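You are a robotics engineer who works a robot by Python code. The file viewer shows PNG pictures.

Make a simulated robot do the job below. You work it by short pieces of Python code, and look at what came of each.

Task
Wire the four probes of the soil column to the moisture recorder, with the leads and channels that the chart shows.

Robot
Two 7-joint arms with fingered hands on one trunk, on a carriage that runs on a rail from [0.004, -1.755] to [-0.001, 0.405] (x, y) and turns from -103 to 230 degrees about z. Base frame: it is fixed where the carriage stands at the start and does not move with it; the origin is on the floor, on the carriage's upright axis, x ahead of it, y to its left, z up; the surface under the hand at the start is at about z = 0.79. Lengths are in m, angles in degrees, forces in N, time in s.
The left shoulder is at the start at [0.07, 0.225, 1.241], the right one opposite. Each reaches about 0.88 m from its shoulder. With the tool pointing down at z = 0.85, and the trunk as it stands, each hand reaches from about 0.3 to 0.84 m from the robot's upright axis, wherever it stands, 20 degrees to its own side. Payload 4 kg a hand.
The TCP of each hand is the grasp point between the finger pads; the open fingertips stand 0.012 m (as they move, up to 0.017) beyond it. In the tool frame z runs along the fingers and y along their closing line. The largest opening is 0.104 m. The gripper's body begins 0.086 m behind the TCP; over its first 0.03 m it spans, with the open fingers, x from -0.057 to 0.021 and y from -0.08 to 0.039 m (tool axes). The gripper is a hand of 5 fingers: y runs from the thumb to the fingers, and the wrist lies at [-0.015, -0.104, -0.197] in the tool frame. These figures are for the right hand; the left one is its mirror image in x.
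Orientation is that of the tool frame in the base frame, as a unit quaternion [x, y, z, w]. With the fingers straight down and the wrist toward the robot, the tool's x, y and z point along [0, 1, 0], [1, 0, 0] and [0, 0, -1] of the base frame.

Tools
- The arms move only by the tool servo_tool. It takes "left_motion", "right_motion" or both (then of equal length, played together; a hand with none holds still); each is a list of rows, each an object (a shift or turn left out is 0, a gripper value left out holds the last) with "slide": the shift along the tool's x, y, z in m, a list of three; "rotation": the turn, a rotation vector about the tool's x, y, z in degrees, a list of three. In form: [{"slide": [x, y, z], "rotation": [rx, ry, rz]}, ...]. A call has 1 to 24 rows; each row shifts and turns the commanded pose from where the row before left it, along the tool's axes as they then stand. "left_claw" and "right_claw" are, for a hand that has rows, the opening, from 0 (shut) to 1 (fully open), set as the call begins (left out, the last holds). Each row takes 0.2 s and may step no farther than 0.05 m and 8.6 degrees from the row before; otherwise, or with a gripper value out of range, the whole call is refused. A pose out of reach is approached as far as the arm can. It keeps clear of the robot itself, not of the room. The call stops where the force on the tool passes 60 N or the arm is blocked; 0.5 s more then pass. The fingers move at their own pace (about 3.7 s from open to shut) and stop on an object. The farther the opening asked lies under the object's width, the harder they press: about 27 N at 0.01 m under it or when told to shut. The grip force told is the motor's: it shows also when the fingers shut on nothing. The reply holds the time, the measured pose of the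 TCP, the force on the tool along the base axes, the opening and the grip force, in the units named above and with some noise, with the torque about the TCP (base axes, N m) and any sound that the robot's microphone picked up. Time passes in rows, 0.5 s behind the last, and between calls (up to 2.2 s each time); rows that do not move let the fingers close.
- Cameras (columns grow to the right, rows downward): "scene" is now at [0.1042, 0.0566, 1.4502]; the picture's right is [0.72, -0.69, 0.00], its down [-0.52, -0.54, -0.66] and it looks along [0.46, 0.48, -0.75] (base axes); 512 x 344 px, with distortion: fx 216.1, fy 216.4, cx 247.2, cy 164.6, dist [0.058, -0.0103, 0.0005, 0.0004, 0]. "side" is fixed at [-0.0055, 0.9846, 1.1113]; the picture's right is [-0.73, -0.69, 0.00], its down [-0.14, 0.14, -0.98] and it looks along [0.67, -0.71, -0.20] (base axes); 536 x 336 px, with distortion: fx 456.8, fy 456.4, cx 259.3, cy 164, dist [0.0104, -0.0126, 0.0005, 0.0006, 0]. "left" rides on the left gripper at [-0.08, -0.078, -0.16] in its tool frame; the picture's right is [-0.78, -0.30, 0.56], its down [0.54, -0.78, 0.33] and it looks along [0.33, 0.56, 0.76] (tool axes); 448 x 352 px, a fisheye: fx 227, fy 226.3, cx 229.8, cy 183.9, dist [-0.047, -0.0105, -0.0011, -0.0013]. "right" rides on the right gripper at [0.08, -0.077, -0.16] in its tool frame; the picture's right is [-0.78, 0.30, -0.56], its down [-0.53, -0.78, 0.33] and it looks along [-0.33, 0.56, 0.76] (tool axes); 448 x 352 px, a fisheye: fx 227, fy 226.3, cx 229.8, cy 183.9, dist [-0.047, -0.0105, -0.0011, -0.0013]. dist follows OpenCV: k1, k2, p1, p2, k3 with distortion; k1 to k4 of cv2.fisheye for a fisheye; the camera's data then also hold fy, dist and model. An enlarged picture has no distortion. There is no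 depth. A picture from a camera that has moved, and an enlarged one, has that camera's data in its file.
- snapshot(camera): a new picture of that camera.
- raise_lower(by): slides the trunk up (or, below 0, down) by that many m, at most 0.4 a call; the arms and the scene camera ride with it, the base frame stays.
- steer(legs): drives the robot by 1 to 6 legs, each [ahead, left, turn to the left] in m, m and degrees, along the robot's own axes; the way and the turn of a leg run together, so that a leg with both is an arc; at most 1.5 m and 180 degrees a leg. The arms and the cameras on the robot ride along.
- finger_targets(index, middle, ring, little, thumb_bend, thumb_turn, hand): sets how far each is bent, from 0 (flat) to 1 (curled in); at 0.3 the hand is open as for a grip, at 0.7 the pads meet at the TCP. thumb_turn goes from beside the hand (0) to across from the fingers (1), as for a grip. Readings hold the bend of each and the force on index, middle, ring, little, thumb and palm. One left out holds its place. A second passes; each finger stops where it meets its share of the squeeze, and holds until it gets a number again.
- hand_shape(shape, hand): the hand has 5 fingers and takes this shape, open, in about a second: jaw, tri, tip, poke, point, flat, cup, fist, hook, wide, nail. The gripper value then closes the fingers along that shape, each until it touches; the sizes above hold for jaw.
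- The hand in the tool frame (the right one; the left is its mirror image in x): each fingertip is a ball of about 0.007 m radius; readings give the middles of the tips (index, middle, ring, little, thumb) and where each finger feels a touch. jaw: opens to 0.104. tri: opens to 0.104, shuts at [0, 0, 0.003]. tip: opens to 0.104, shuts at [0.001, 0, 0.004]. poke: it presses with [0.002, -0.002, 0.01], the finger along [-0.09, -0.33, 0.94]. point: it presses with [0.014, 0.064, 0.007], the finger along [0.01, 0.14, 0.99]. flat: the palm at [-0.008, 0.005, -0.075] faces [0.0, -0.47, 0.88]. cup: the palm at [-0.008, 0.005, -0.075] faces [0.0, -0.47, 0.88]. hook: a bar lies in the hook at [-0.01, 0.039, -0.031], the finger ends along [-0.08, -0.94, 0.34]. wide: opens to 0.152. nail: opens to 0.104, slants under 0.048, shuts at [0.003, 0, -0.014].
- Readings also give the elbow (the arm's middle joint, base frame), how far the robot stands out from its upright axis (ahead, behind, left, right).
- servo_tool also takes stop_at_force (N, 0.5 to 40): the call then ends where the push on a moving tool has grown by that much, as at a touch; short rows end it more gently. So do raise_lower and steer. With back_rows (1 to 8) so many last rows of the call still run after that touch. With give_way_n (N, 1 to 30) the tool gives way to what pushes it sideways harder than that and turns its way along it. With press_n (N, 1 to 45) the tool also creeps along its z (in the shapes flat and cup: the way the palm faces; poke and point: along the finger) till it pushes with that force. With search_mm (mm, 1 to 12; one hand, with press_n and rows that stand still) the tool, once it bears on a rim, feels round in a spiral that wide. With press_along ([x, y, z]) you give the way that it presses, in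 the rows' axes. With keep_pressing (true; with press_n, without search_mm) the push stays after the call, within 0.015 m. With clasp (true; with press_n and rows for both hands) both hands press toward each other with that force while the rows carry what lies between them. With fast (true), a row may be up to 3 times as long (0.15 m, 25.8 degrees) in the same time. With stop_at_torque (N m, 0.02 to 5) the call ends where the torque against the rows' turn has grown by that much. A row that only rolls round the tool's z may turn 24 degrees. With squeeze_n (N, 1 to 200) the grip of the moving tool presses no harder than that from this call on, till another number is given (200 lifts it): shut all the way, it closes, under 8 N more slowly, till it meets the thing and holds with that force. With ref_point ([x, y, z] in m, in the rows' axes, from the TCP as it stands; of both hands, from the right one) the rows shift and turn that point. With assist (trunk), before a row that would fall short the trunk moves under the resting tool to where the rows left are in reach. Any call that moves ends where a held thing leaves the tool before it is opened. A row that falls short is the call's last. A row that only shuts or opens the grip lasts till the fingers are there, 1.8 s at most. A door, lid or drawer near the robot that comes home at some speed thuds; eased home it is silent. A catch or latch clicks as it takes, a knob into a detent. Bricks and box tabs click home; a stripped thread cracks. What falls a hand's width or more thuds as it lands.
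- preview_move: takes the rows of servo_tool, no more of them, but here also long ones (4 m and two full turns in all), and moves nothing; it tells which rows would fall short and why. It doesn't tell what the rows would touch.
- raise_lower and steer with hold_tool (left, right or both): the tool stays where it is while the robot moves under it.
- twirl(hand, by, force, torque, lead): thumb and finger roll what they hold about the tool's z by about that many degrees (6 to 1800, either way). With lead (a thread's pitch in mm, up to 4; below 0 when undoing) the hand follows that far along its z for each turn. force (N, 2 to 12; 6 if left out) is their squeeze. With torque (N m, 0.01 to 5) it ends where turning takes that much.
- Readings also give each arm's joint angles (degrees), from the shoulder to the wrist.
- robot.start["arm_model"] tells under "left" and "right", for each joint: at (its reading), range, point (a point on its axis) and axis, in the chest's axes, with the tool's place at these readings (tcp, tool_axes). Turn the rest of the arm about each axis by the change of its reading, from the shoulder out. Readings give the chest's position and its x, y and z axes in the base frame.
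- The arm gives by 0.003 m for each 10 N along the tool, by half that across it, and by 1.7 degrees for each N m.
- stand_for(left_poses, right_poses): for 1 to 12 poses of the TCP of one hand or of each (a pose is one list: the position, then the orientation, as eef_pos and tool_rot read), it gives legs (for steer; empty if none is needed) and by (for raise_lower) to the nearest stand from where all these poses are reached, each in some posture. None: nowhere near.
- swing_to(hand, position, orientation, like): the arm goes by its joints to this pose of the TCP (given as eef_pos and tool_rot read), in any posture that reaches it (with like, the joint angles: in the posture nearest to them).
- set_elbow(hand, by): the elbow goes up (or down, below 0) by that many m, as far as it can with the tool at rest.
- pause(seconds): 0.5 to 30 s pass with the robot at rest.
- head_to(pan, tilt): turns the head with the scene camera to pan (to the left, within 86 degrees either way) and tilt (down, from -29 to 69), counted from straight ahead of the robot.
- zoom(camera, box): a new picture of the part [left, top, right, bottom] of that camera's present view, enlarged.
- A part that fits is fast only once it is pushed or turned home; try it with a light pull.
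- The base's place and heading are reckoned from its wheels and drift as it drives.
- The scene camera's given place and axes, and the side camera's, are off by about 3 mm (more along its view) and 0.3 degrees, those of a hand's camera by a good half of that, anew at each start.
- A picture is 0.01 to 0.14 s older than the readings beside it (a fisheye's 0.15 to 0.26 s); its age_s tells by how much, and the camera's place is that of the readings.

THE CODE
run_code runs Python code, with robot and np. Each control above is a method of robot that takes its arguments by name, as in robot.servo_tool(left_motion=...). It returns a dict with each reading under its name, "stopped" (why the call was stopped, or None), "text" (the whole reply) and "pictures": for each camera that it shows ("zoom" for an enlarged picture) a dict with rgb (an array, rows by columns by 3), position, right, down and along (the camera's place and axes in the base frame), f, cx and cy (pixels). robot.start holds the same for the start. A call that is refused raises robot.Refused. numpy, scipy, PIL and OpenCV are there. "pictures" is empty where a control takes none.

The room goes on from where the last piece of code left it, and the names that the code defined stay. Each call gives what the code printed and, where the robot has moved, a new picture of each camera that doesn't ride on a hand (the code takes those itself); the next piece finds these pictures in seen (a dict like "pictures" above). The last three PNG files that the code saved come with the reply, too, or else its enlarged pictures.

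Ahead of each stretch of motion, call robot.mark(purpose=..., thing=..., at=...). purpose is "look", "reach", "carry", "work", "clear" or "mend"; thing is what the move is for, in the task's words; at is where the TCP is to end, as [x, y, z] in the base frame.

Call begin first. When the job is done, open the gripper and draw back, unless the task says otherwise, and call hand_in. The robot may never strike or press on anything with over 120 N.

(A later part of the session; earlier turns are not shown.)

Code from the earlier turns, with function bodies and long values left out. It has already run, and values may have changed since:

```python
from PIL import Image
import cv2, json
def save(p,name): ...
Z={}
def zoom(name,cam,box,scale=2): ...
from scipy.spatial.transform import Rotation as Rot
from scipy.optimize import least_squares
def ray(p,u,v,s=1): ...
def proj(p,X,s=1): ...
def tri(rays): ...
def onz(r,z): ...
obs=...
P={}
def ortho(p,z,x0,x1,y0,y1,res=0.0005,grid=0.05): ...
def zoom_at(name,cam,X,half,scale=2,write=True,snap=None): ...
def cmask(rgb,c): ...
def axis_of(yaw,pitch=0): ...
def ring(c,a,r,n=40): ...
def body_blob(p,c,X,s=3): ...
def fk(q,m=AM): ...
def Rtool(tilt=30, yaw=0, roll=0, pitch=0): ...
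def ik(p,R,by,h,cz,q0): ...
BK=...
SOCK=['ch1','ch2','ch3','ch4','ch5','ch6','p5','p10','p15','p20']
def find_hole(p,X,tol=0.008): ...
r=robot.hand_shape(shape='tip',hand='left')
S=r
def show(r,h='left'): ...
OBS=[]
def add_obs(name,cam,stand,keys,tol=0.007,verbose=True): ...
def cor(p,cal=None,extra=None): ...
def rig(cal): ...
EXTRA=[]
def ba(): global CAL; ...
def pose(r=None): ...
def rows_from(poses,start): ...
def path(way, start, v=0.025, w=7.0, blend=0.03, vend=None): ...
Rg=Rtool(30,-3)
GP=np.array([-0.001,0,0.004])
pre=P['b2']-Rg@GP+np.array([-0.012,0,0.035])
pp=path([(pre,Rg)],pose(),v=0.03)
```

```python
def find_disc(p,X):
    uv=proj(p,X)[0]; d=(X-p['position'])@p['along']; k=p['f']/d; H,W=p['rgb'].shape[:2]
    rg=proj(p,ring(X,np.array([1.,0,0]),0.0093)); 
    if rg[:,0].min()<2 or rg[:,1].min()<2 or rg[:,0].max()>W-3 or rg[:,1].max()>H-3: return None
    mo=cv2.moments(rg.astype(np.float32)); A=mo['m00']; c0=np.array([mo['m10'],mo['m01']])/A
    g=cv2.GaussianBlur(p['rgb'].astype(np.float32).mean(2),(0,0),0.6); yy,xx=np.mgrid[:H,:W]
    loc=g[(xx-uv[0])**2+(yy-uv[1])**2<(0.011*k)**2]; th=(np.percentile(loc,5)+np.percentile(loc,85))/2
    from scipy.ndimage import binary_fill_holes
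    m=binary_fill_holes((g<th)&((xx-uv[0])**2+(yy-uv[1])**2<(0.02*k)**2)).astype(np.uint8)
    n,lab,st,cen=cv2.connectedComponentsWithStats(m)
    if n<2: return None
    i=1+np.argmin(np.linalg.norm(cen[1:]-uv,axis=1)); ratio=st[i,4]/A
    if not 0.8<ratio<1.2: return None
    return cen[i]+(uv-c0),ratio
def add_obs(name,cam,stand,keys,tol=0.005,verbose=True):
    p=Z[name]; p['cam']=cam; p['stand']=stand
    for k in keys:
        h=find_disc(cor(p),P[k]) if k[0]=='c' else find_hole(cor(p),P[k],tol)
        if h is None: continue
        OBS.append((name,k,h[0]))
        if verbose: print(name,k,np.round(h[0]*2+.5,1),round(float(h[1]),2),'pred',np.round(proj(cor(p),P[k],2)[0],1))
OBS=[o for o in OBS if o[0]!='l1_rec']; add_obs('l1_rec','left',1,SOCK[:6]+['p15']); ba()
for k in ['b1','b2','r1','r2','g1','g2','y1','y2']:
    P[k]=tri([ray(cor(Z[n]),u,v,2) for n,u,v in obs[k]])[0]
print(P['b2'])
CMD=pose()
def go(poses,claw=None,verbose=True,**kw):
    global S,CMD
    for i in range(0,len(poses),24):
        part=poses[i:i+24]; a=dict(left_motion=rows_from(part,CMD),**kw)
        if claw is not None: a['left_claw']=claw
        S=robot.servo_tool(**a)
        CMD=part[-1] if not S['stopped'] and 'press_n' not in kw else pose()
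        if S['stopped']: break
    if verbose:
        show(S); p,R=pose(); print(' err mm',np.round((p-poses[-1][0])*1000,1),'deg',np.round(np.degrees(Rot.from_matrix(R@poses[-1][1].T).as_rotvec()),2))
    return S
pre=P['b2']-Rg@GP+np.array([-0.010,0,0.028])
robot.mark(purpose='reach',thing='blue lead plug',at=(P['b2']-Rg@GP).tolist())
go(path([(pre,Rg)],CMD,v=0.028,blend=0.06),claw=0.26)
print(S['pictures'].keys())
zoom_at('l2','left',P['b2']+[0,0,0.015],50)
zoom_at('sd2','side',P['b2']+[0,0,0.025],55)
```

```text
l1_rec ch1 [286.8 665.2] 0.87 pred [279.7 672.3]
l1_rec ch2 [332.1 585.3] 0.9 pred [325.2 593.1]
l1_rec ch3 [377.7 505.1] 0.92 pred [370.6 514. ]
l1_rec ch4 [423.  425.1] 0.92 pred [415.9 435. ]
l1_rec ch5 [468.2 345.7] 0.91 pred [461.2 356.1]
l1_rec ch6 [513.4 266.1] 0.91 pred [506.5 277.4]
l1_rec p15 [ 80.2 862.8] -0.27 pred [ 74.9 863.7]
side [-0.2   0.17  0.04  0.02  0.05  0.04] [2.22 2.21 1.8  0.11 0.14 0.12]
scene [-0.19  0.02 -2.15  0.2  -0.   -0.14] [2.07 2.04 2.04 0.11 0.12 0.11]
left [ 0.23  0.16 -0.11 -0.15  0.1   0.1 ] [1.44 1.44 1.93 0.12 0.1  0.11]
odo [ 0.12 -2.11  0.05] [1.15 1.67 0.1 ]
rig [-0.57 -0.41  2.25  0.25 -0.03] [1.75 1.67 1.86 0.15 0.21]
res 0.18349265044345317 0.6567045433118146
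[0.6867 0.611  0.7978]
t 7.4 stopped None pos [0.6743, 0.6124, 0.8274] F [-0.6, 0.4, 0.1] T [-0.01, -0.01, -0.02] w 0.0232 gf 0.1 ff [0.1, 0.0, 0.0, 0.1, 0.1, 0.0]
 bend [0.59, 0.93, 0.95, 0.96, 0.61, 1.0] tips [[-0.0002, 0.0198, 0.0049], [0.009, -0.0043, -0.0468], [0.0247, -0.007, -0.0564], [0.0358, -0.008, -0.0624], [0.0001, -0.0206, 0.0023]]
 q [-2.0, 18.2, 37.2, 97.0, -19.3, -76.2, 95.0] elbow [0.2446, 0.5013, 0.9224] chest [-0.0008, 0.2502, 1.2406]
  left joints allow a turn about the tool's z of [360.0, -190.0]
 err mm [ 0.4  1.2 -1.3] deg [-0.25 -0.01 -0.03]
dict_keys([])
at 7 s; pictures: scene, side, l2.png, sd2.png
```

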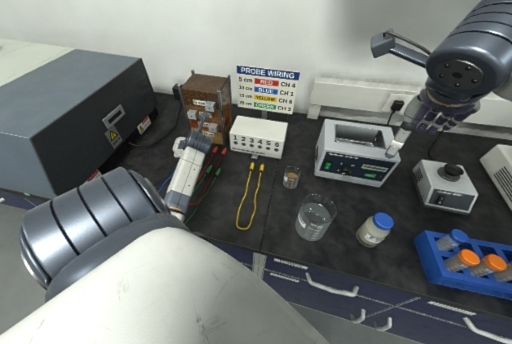

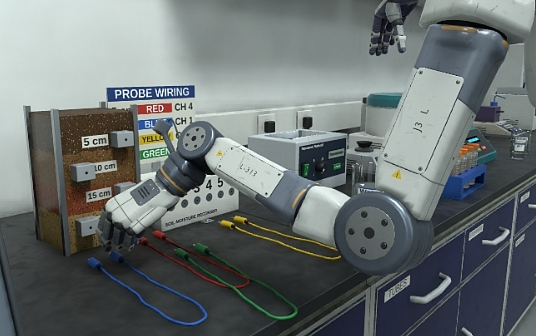

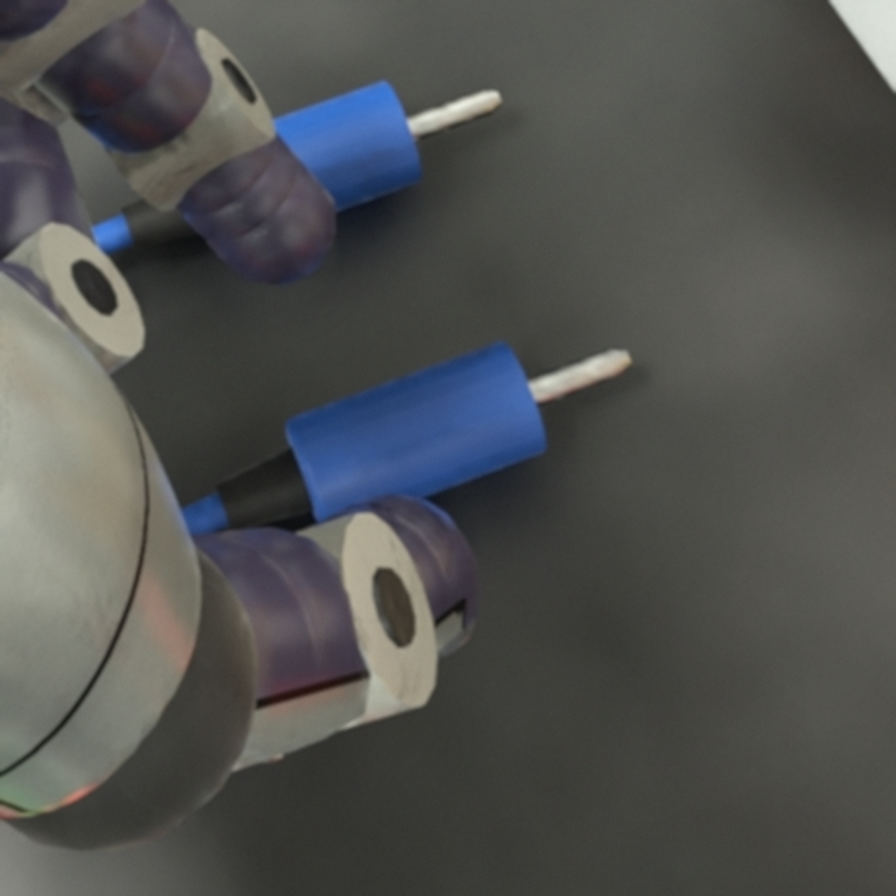

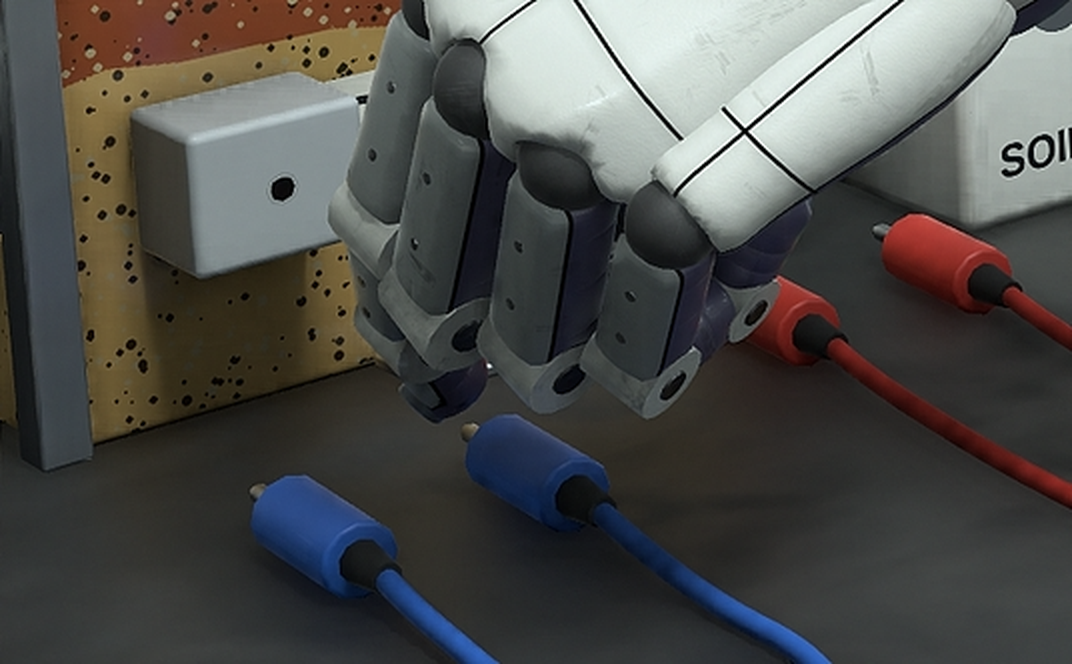

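```python
sn=robot.snapshot(camera='left')['pictures']['left']; Image.fromarray(sn['rgb']).resize((896,704),Image.LANCZOS).save('l2full.png')
for k in ['p20','p15','p10']:
    zoom_at('l2_'+k,'left',P[k],38,snap=sn,write=(k=='p20')); add_obs('l2_'+k,'left',1,[k])
ba()
for k in ['b1','b2','r1','r2','g1','g2','y1','y2']:
    P[k]=tri([ray(cor(Z[n]),u,v,2) for n,u,v in obs[k]])[0]
RB,LB,LP=0.007,0.026,0.014
def draw_plug(im,p,c,a,s=2,col=(255,255,0)):
    for pts in (np.vstack([ring(c+a*LB/2,a,RB),ring(c-a*LB/2,a,RB)]),np.vstack([ring(c+a*LB/2,a,.0016),ring(c+a*(LB/2+LP),a,.0016)])):
        h=cv2.convexHull((proj(p,pts,s)*16).astype(np.int32)); cv2.polylines(im,[h],True,col,1,cv2.LINE_AA,4)
def tips(r=None):
    r=r or S; p,R=pose(r); t=np.array(r['left_fingertips']); return p+t[[0,4]]@R.T
def overlay(name,plugs=(),pts=(),balls=True,out=None):
    p=cor(Z[name]); im=cv2.resize(p['rgb'],None,fx=2,fy=2,interpolation=cv2.INTER_CUBIC)
    for c,a in plugs: draw_plug(im,p,c,a)
    for X in pts:
        u,v=proj(p,X,2)[0]; cv2.drawMarker(im,(int(round(u)),int(round(v))),(255,0,255),cv2.MARKER_CROSS,14,1)
    if balls:
        for t in tips():
            d=t-p['position']; d/=np.linalg.norm(d); cv2.polylines(im,[(proj(p,ring(t,d,0.007),2)*16).astype(np.int32)],True,(0,255,255),1,cv2.LINE_AA,4)
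    save(im,(out or name)+'.png')
overlay('l2',[(P['b2'],axis_of(-2)),(P['b1'],axis_of(-2))]); overlay('sd2',[(P['b2'],axis_of(-2)),(P['b1'],axis_of(-2))],[P['p20']])
print(P['b2'],P['b1'],P['p20'],P['ch1'])
```

```text
l2_p20 p20 [375.  411.1] -0.31 pred [402.5 445.4]
l2_p15 p15 [292.5 330.7] -0.49 pred [332.1 387.1]
l2_p10 p10 [310.2 508.4] -0.65 pred [358.7 518.7]
side [ 0.28  0.5  -2.14 -0.    0.07  0.  ] [2.02 2.2  1.22 0.11 0.14 0.12]
scene [-1.99  0.61 -2.44  0.19 -0.05 -0.15] [1.88 1.81 1.83 0.11 0.12 0.11]
left [-0.23  1.89 -1.51 -0.24  0.12  0.13] [0.82 0.81 1.66 0.1  0.09 0.1 ]
odo [ 1.09 -0.44  0.03] [0.97 1.49 0.1 ]
rig [-1.74  2.05  1.88  0.25  0.08] [0.82 0.67 1.77 0.14 0.21]
res 0.2104535903305674 0.6703097414701631
[0.6855 0.6136 0.7975] [0.6871 0.6537 0.7975] [0.7451 0.6286 0.8402] [0.7459 0.4536 0.8402]
at 7 s; pictures: l2_p20.png, l2.png, sd2.png
```

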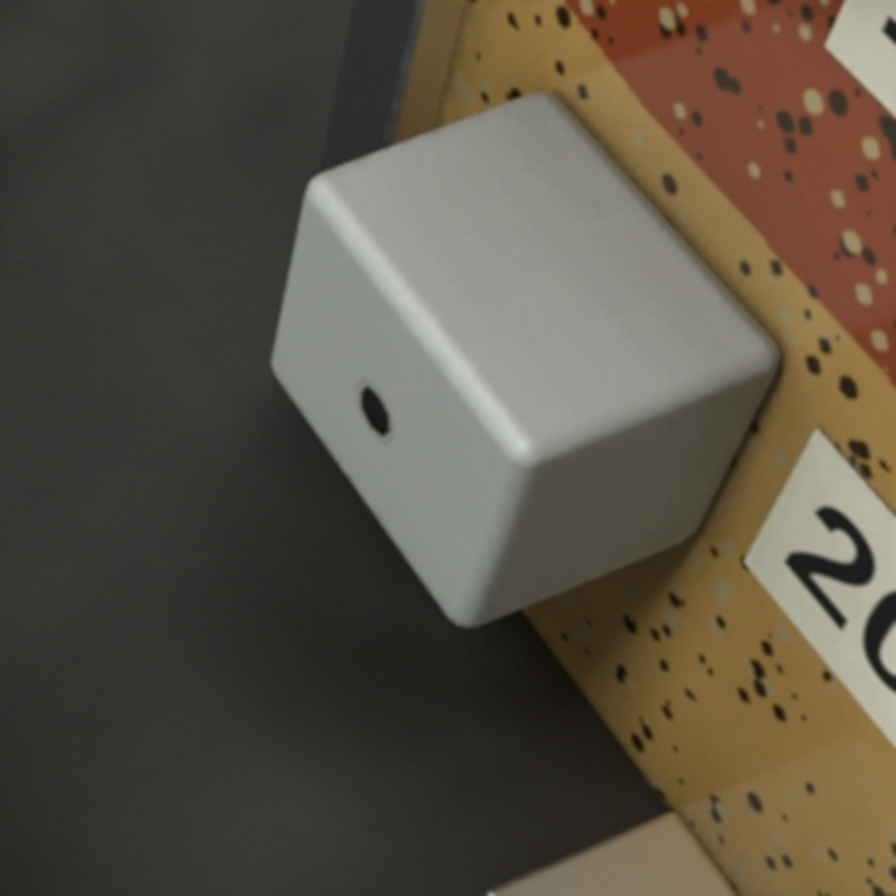

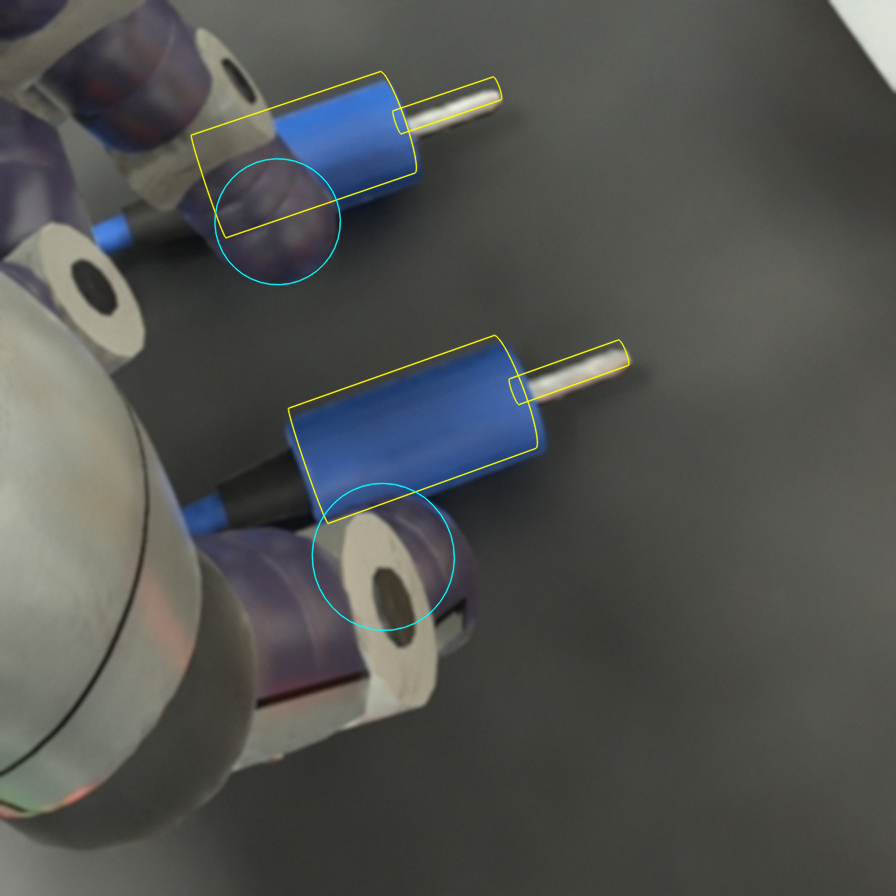

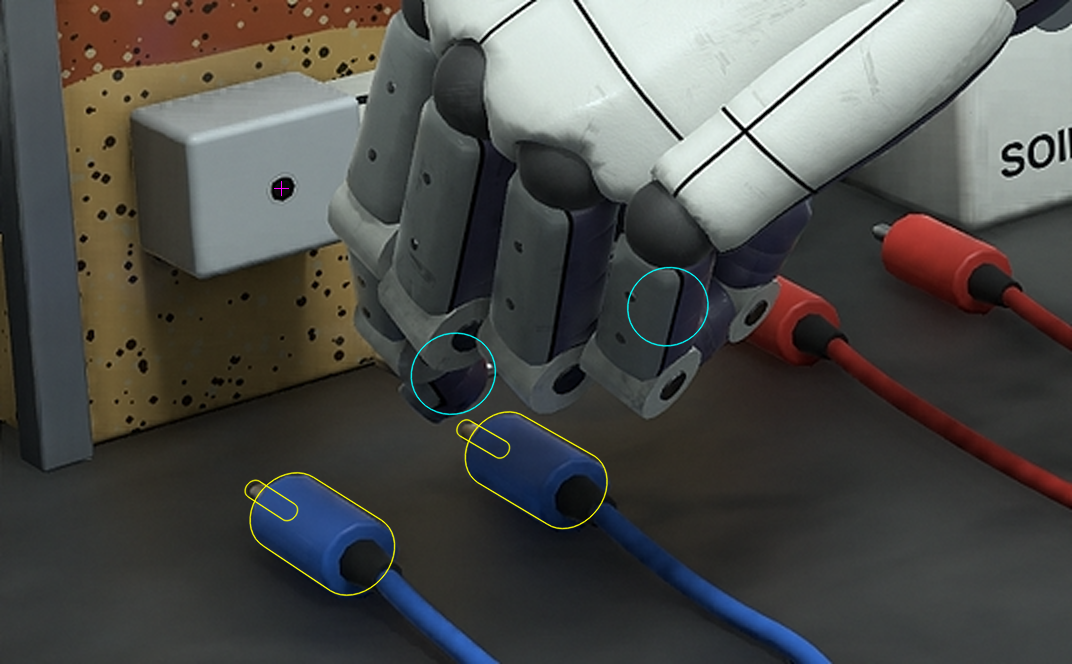

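```python
GP=np.array([0,-0.0003,0.0037])
Rg=Rtool(30,-2,2); c=np.array([0.6862,0.6123,0.7972])
g=c-Rg@GP
ps=path([(g+[0,0,0.012],Rg),(g+[0,0,0.004],Rg)],CMD,v=0.005,blend=0.004)+[(g+[0,0,0.004-0.001*i],Rg) for i in range(1,7)]
go(ps,stop_at_force=2.5); print(S['text'][-400:]); print(tips())
zoom_at('l3','left',c,45); zoom_at('sd3','side',c+[0,0,0.02],50)
overlay('l3',[(c,axis_of(-2))]); overlay('sd3',[(c,axis_of(-2))])
```

```text
t 9.9 stopped stopped in row 10 (left hand): the force on the tool changed by as much as was asked; the commanded pose now lies on the row's line, as far along as the tool got pos [0.6843, 0.611, 0.8035] F [0.0, 1.0, -0.2] T [-0.02, 0.01, 0.0] w 0.028 gf 0.1 ff [0.0, 0.0, 0.0, 0.0, 0.2, 0.0]
 bend [0.59, 0.93, 0.95, 0.96, 0.58, 1.0] tips [[-0.0002, 0.0198, 0.0049], [0.009, -0.0043, -0.0468], [0.0247, -0.007, -0.0564], [0.0358, -0.008, -0.0624], [-0.0006, -0.0217, 0.0039]]
 q [-0.3, 17.6, 35.4, 91.3, -24.0, -72.6, 98.5] elbow [0.2476, 0.4907, 0.9209] chest [-0.0009, 0.2503, 1.2406]
  left joints allow a turn about the tool's z of [360.0, -180.0]
  stopped in row 10 (left hand) the force on the tool changed by as much as was asked; the commanded pose now lies on the row's line, as far along as the tool got
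 err mm [-0.1 -1.6  5.1] deg [-0.13  0.13 -0.11]
ot x, y, heading: [-0.0025, 0.2494, -32.1]
stands out: [1.295, 0.307, 0.707, 1.949]
chest position: [-0.0009, 0.2503, 1.2406]
chest axes: [[0.8467, -0.5321, 0.0001], [0.5321, 0.8467, 0.0], [-0.0001, 0.0, 1.0]]
head pan, tilt: [46.2, 48.6]
stopped in row 10 (left hand): the force on the tool changed by as much as was asked; the commanded pose now lies on the row's line, as far along as the tool got
[[0.6876 0.6308 0.8   ]
 [0.686  0.5893 0.7997]]
at 10 s; pictures: scene, side, l3.png, sd3.png
```

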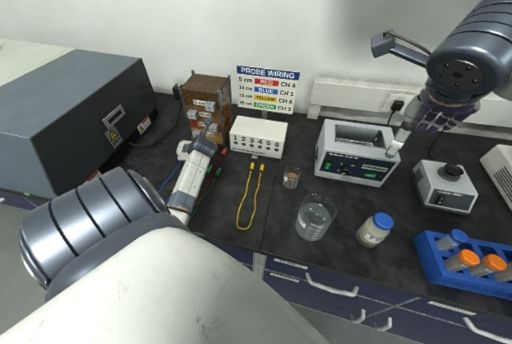

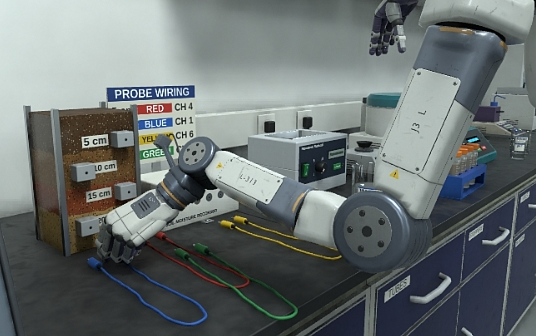

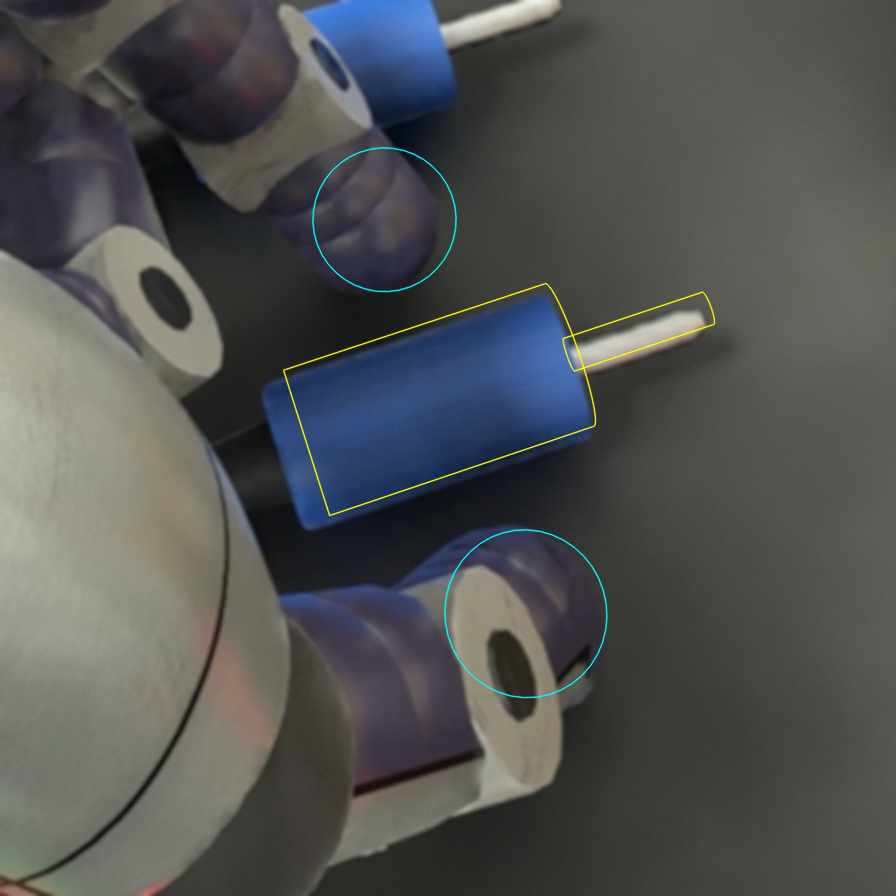

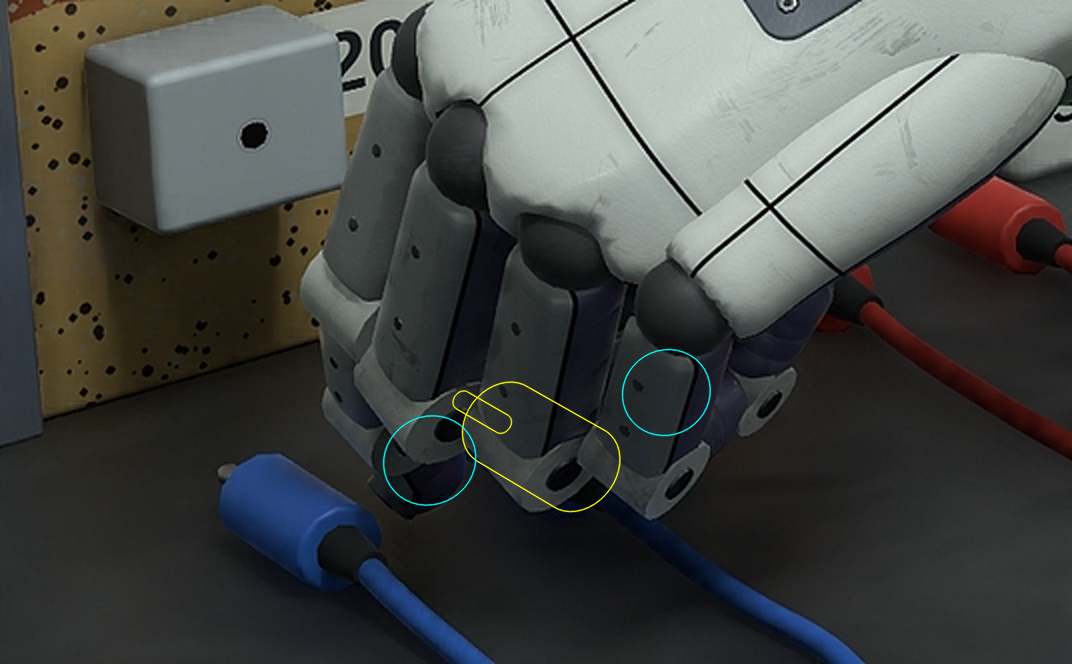

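```python
for i in range(3): print(robot.snapshot(camera='left')['pictures']['left']['position'])
CMD=(np.array([g[0],g[1],CMD[0][2]]),Rg)
q=(CMD[0]+[-0.0005,-0.0005,-0.0005],Rg)
go([q]*5,claw=0.0,squeeze_n=20); print(tips())
zoom_at('l4','left',c,45); zoom_at('sd4','side',c+[0,0,0.02],50)
overlay('l4',[(c,axis_of(-2))]); overlay('sd4',[(c,axis_of(-2))])
```

```text
[0.671  0.5293 0.979 ]
[0.671  0.5293 0.979 ]
[0.671  0.5293 0.979 ]
t 12.4 stopped None pos [0.684, 0.6105, 0.8031] F [0.3, -1.3, 1.4] T [-0.01, 0.01, -0.03] w 0.0087 gf 9.3 ff [7.5, 0.0, 0.1, 0.0, 8.1, 0.0]
 bend [0.69, 1.0, 1.0, 1.0, 0.64, 1.0] tips [[-0.0014, 0.0077, 0.0036], [0.0078, -0.0025, -0.0574], [0.0249, -0.0061, -0.0648], [0.0367, -0.0053, -0.0699], [-0.0019, -0.0145, 0.002]]
 q [-0.3, 17.5, 35.3, 91.3, -24.0, -72.6, 98.6] elbow [0.2476, 0.4907, 0.9209] chest [-0.001, 0.2501, 1.2406]
  left_mean force [-0.06, -0.75, 1.29]
  left_touch [[-0.0002, 0.0033, 0.0049], None, None, None, [0.0001, -0.0102, 0.0031]]
  right_mean force [0.23, 0.01, -0.09]
  left joints allow a turn about the tool's z of [360.0, -190.0]
 err mm [ 0.1 -1.6  0.1] deg [-0.13  0.13 -0.11]
[[0.6873 0.6182 0.8009]
 [0.6861 0.5959 0.8018]]
at 12 s; pictures: scene, side, l4.png, sd4.png
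```

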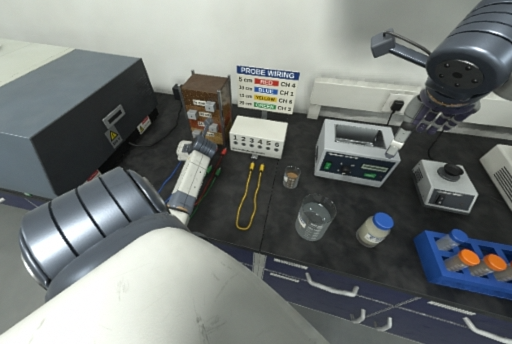

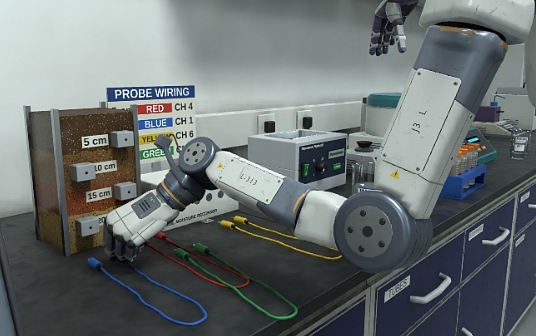

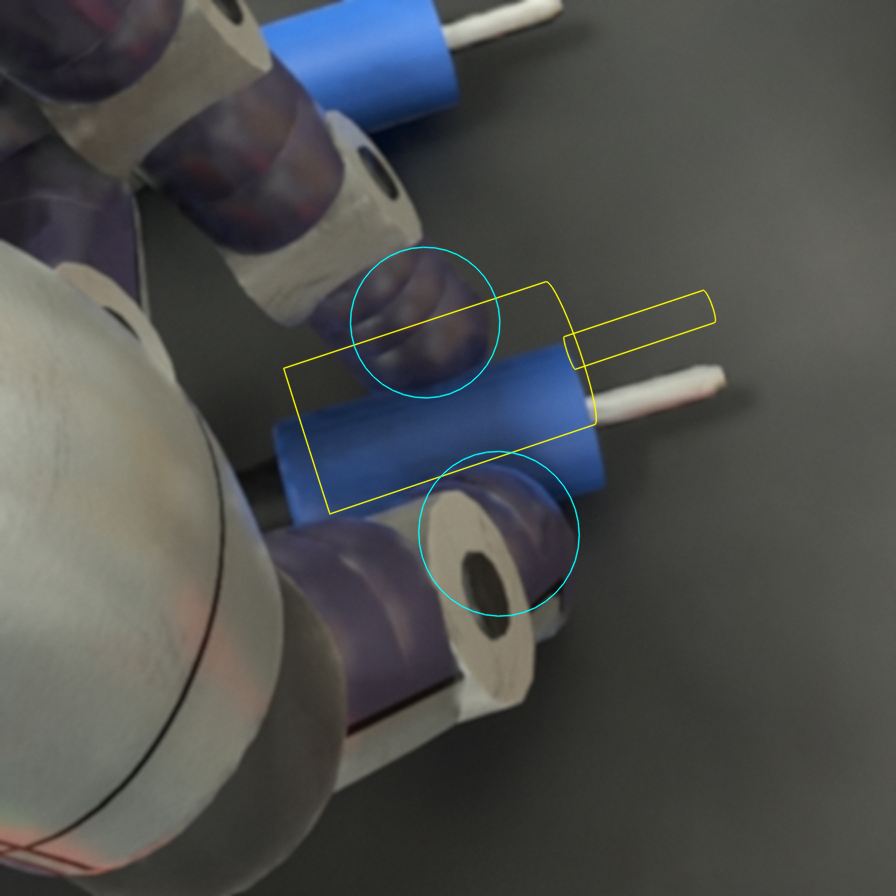

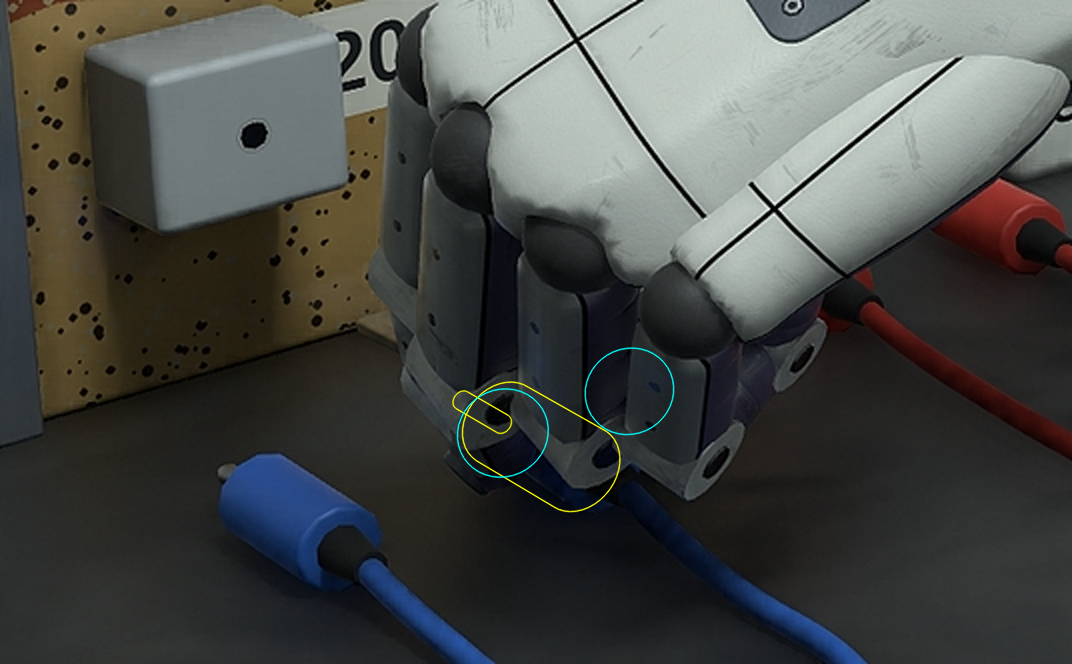

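```python
q=(CMD[0]+[-0.0005,-0.003,0],Rg)
go([q]*2,claw=0.19)
down=(Rg.T@np.array([0,0,-1.])).tolist()
q=(CMD[0]+[0,0,-0.002],Rg)
go([q]*5,press_n=3,press_along=down); print(tips()); print(S['text'][-300:])
zoom_at('l4','left',c,45); zoom_at('sd4','side',c+[0,0,0.01],45)
overlay('l4',[(c,axis_of(-2))]); overlay('sd4',[])
```

```text
t 13.3 stopped None pos [0.6835, 0.6075, 0.8033] F [0.2, 0.4, 0.9] T [0.0, 0.0, 0.03] w 0.0188 gf 0.0 ff [0.0, 0.0, 0.1, 0.0, 0.8, 0.0]
 bend [0.65, 1.0, 1.0, 1.0, 0.61, 1.0] tips [[-0.0007, 0.0125, 0.0042], [0.0081, -0.0025, -0.0581], [0.0243, -0.0057, -0.0651], [0.0367, -0.0053, -0.0699], [-0.0011, -0.0195, 0.0023]]
 q [-0.2, 17.2, 35.1, 91.6, -24.4, -72.8, 98.7] elbow [0.2491, 0.4928, 0.92] chest [-0.001, 0.2503, 1.2406]
  left_touch [None, None, None, None, [0.0049, -0.0203, 0.0102]]
  left joints allow a turn about the tool's z of [360.0, -190.0]
 err mm [ 0.1 -1.6  0.3] deg [-0.24  0.13 -0.14]
t 15.1 stopped None pos [0.6838, 0.6077, 0.8032] F [0.4, -1.1, 3.3] T [-0.11, -0.03, -0.04] w 0.0215 gf 0.0 ff [0.0, 0.1, 0.0, 0.0, 4.2, 0.0]
 bend [0.65, 1.0, 1.0, 1.0, 0.59, 1.0] tips [[-0.0007, 0.0125, 0.0042], [0.0081, -0.0025, -0.0581], [0.0243, -0.0057, -0.0651], [0.0367, -0.0053, -0.0699], [-0.0009, -0.0208, 0.0024]]
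 q [-0.3, 17.0, 35.2, 91.6, -24.3, -72.6, 98.8] elbow [0.2491, 0.4928, 0.92] chest [-0.0013, 0.2511, 1.2409]
  left_mean force [-0.63, -0.24, 4.1]
  left_touch [None, None, None, None, [0.004, -0.0216, 0.0113]]
  right_mean force [0.06, -0.07, 0.1]
  left joints allow a turn about the tool's z of [360.0, -190.0]
 err mm [ 0.4 -1.4  2.2] deg [-0.38 -0.12 -0.06]
[[0.687  0.6202 0.8003]
 [0.685  0.5869 0.801 ]]
90.0]
trunk travel left (down, up): [-0.736, 0.204]
robot x, y, heading: [-0.0025, 0.2493, -32.1]
stands out: [1.295, 0.307, 0.698, 1.949]
chest position: [-0.0013, 0.2511, 1.2409]
chest axes: [[0.8466, -0.5322, 0.0002], [0.5322, 0.8466, 0.0005], [-0.0004, -0.0003, 1.0]]
head pan, tilt: [46.2, 48.6]
at 15 s; pictures: scene, side, l4.png, sd4.png
```

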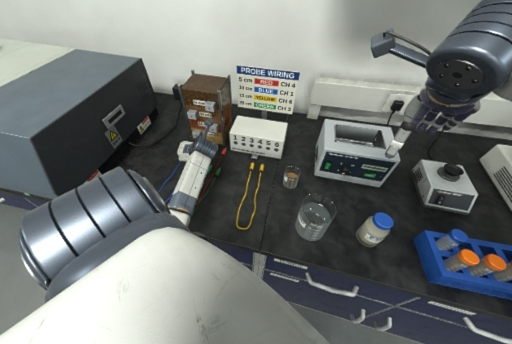

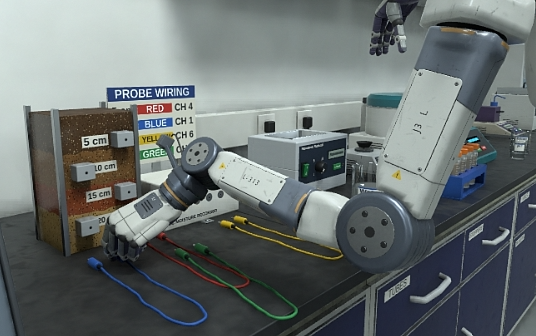

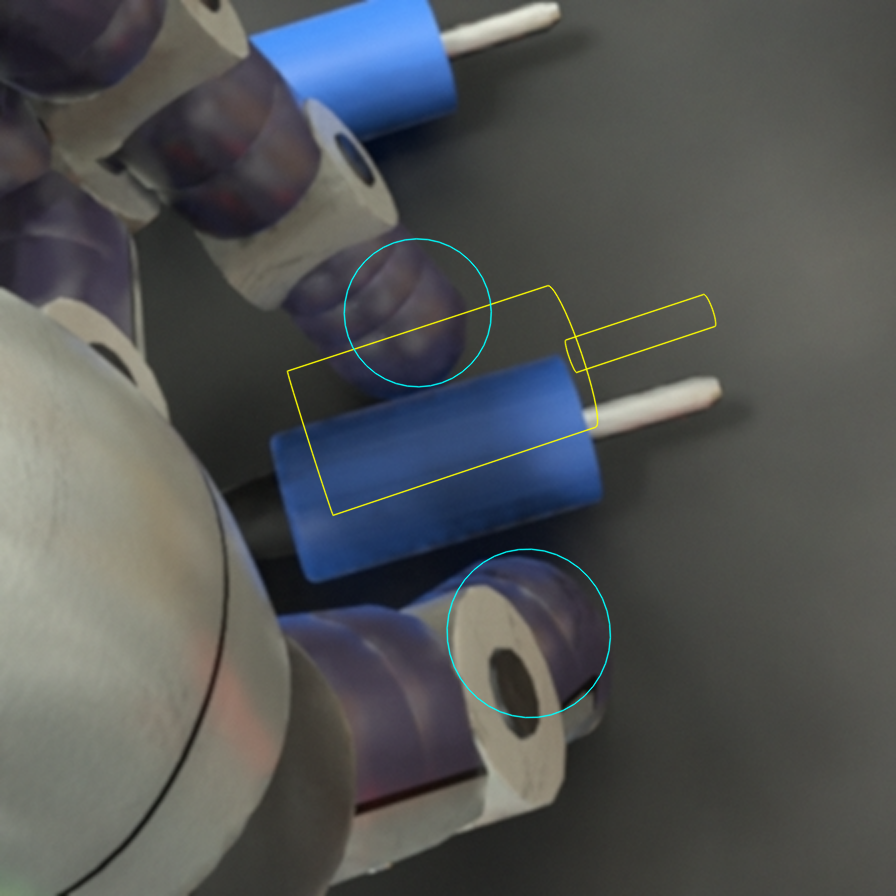

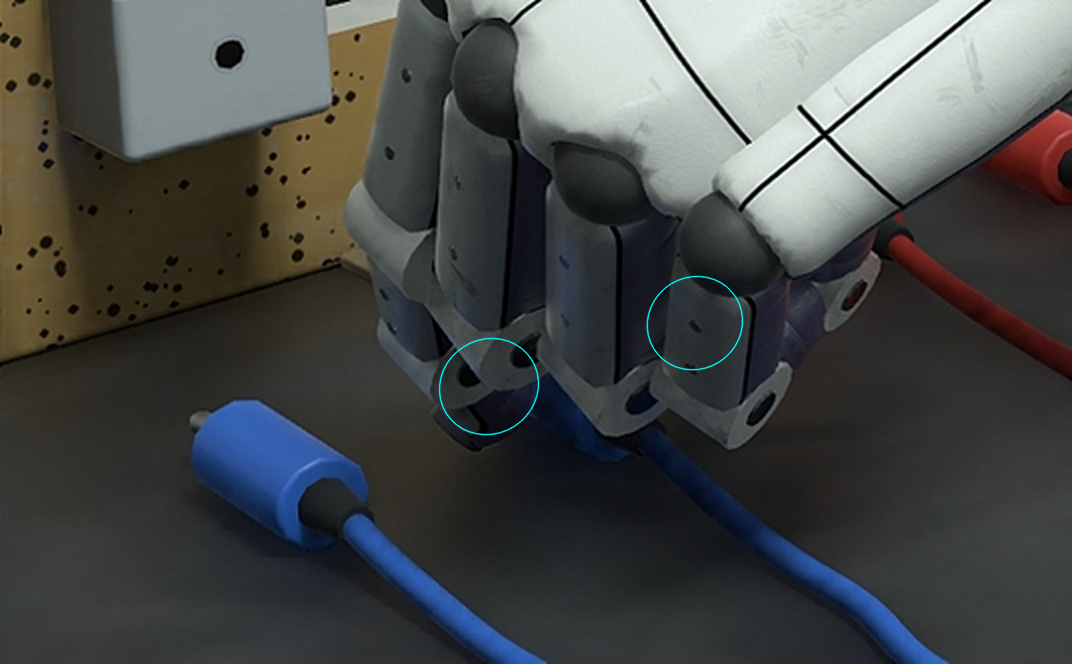

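```python
p0,R_=pose(); print(CMD[0],np.degrees(Rot.from_matrix(R_@Rg.T).as_rotvec()))
BIAS=np.array([0.0001,-0.0015,0.0])
CMD=(p0-BIAS-[0,0,0.001],Rg)
Rg=Rtool(30,-2,-2); down=(Rg.T@np.array([0,0,-1.])).tolist()
q=(CMD[0]+[-0.0005,0.0003,-0.0008],Rg)
go([q]*7,claw=0.0,squeeze_n=200); print(tips())
def touches(r=None):
    r=r or S; p,R=pose(r); t=r.get('left_touch'); return [None if t[i] is None else p+R@np.array(t[i]) for i in (0,4)]
print(touches())
zoom_at('l4','left',c,45); overlay('l4',[])
```

```text
[0.6838 0.6077 0.8032] [-0.3822 -0.1156 -0.0607]
t 16.7 stopped None pos [0.6834, 0.6084, 0.8029] F [0.5, -0.1, 4.7] T [-0.02, -0.02, -0.02] w 0.0036 gf 27.3 ff [25.3, 0.1, 0.1, 0.0, 25.4, 0.0]
 bend [0.69, 0.98, 1.0, 1.0, 0.65, 1.0] tips [[-0.0007, 0.0068, 0.0042], [0.008, -0.0037, -0.0554], [0.0251, -0.0072, -0.0622], [0.036, -0.0081, -0.0682], [-0.0006, -0.0138, 0.0029]]
 q [0.0, 17.3, 37.0, 91.8, -20.3, -72.9, 97.1] elbow [0.2516, 0.4894, 0.9183] chest [-0.0015, 0.2511, 1.2409]
  left_mean force [0.33, 0.52, 4.88]
  left_touch [[-0.0012, 0.0032, 0.0053], None, None, None, [-0.0002, -0.01, 0.0032]]
  right_mean force [0.03, 0.0, -0.04]
  left joints allow a turn about the tool's z of [360.0, -180.0]
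 err mm [ 0.2 -1.1  1.5] deg [ 0.25 -0.2   0.11]
[[0.6863 0.615  0.7994]
 [0.6849 0.5945 0.8011]]
[array([0.6872, 0.6114, 0.7988]), array([0.6848, 0.5983, 0.8005])]
at 17 s; pictures: scene, side, l4.png
```

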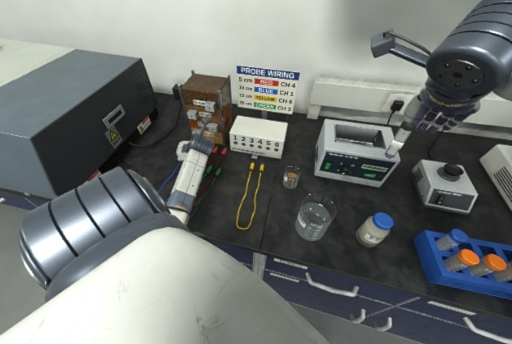

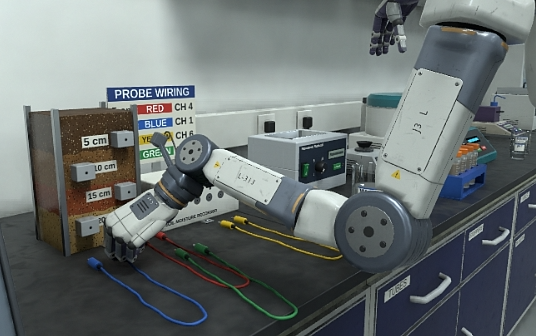

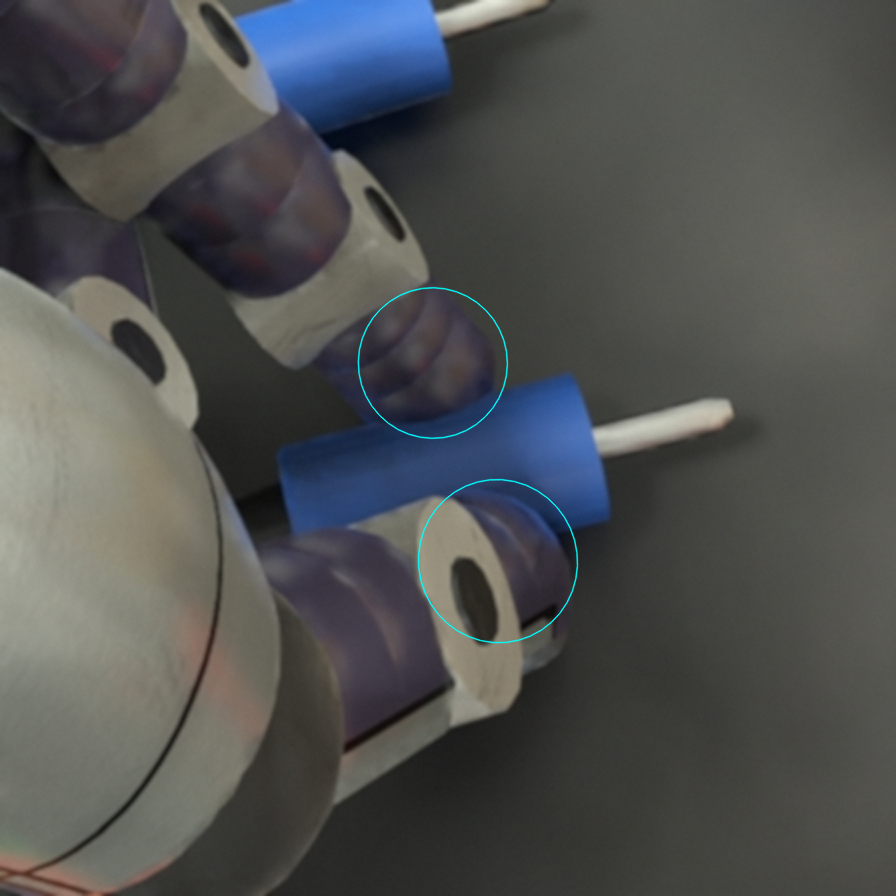

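```python
from scipy.ndimage import map_coordinates
def blueish(rgb,c):
    f=rgb.astype(np.float32)+6; R_,G_,B_=f[...,0],f[...,1],f[...,2]; s=R_+G_+B_
    return {'b':(B_-R_)/s,'g':(G_-R_)/s,'r':(R_-G_)/s,'y':((R_+G_)/2-B_)/s}[c]
def sil(p,c,a,r=None,L=None):
    r=r or RB; L=L or LB
    pts=proj(p,np.vstack([ring(c+a*L/2,a,r,60),ring(c-a*L/2,a,r,60)]))
    from scipy.spatial import ConvexHull
    return ConvexHull(pts).equations
def edge_pts(p,col,c):
    v=cv2.GaussianBlur(blueish(p['rgb'],col),(0,0),0.8); s=2; v=cv2.resize(v,None,fx=s,fy=s,interpolation=cv2.INTER_CUBIC)
    k=p['f']/((c-p['position'])@p['along'])*s; uv=proj(p,c,s)[0]; yy,xx=np.mgrid[:v.shape[0],:v.shape[1]]; rr=np.hypot(xx-uv[0],yy-uv[1])
    top=np.percentile(v[rr<0.014*k],92); m=((v>top*0.6)&(rr<0.024*k)).astype(np.uint8)
    kk=int(0.002*k)|1; m=cv2.morphologyEx(m,cv2.MORPH_OPEN,cv2.getStructuringElement(cv2.MORPH_ELLIPSE,(kk,kk)))
    cs=cv2.findContours(m,cv2.RETR_EXTERNAL,cv2.CHAIN_APPROX_NONE)[0]; ct=max(cs,key=cv2.contourArea)[:,0].astype(float)
    return (ct[::max(1,len(ct)//200)]+0.5)/s-0.5
def pin_pts(p,c,a):
    # centre line of the pin: brightest ridge across the predicted axis
    g=cv2.GaussianBlur(p['rgb'].astype(np.float32).min(2),(0,0),0.7); out=[]
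    k=p['f']/((c-p['position'])@p['along']); u0,u1=proj(p,[c+a*0.015,c+a*0.026]); d=(u1-u0)/np.linalg.norm(u1-u0); n=np.array([-d[1],d[0]])
    t=np.linspace(-0.004,0.004,81)*k
    for s_ in np.linspace(0.1,0.8,8):
        q=u0+(u1-u0)*s_; L=q+np.outer(t,n); v=map_coordinates(g,[L[:,1],L[:,0]],order=1); bg=np.median(np.r_[v[:8],v[-8:]])
        if v.max()-bg<25: continue
        w=(v>bg+0.3*(v.max()-bg)); out.append(q+n*t[w].mean())
    return np.array(out)
def fit_plug(names,col,c0,yaw0=0,pitch0=0,sz=0.0003,sp=0.3,sxy=0.01,syaw=15,usepin=True,size=False,clicks=None):
    names=[names] if isinstance(names,str) else names; V=[cor(Z[n]) for n in names]; E=[edge_pts(p,col,c0) for p in V]
    q0=np.r_[c0,yaw0,pitch0,RB,LB]; sig=np.array([sxy,sxy,sz,syaw,sp]+([.001,.002] if size else [1e-6,1e-6])); PP=[[] for p in V]; keep=[np.ones(len(e),bool) for e in E]
    def ds(q,p,e):
        eq=sil(p,q[:3],axis_of(q[3],q[4]),q[5],q[6]); k=p['f']/((q[:3]-p['position'])@p['along']); return (e@eq[:,:2].T+eq[:,2]).max(1)/k*1000
    def f(q,sc):
        out=[(q-q0)/sig]; a=axis_of(q[3],q[4])
        for n,p,e,pp,kp in zip(names,V,E,PP,keep):
            d=ds(q,p,e)[kp]; d=np.where(d<0,-sc*np.sqrt(d**2/(d**2+sc**2)),np.sign(d)*np.sqrt(np.log1p((d/0.7)**2))*0.7); out.append(d/0.4)
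            k=p['f']/((q[:3]-p['position'])@p['along'])
            if len(pp):
                u0,u1=proj(p,[q[:3],q[:3]+a*.026]); dd=(u1-u0)/np.linalg.norm(u1-u0); out.append(((pp-u0)@np.array([-dd[1],dd[0]]))/k*1000/0.25)
            if clicks and n in clicks: out.append((proj(p,q[:3]+a*(LB/2+LP),2)[0]-clicks[n])/2/k*1000/0.1)
        return np.concatenate(out)
    q=q0
    for sc in (3,1,0.4,0.25):
        s=least_squares(f,q,x_scale=sig,args=(sc,),diff_step=None); q=s.x
        if usepin and sc<=0.4: PP=[pin_pts(p,q[:3],axis_of(q[3],q[4])) if p['cam']=='left' else [] for p in V]
    inl=[float((abs(ds(q,p,e))<0.3).mean()) for p,e in zip(V,E)]
    print('plug',np.round(q[:3],4),'yaw %.1f pitch %.1f'%(q[3],q[4]),q[5:],'inl',np.round(inl,2),[len(x) for x in PP])
    return q[:3],axis_of(q[3],q[4]),q
ZP=0.7975
c2,a2,q2=fit_plug('l2','b',np.array([0.6858,0.6125,ZP]),-2,size=True)
RB,LB=q2[5:]; LP=0.0272-LB/2
overlay('l2',[(c2,a2)],balls=False)
c,a,q=fit_plug('l4','b',np.array([0.6858,0.605,ZP]),-4); overlay('l4',[(c,a)])
p_,R_=pose(); HC=R_.T@(c-p_); HA=R_.T@a; print(HC,HA)
```

```text
plug [0.6854 0.6124 0.7975] yaw -0.9 pitch -0.0 [0.0069 0.0273] inl [0.82] [8]
plug [0.6831 0.6039 0.798 ] yaw -5.8 pitch 0.1 [0.0069 0.0273] inl [0.53] [8]
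[ 0.0027 -0.0043  0.0042] [-0.8621 -0.0683  0.502 ]
at 17 s; pictures: l2.png, l4.png
```

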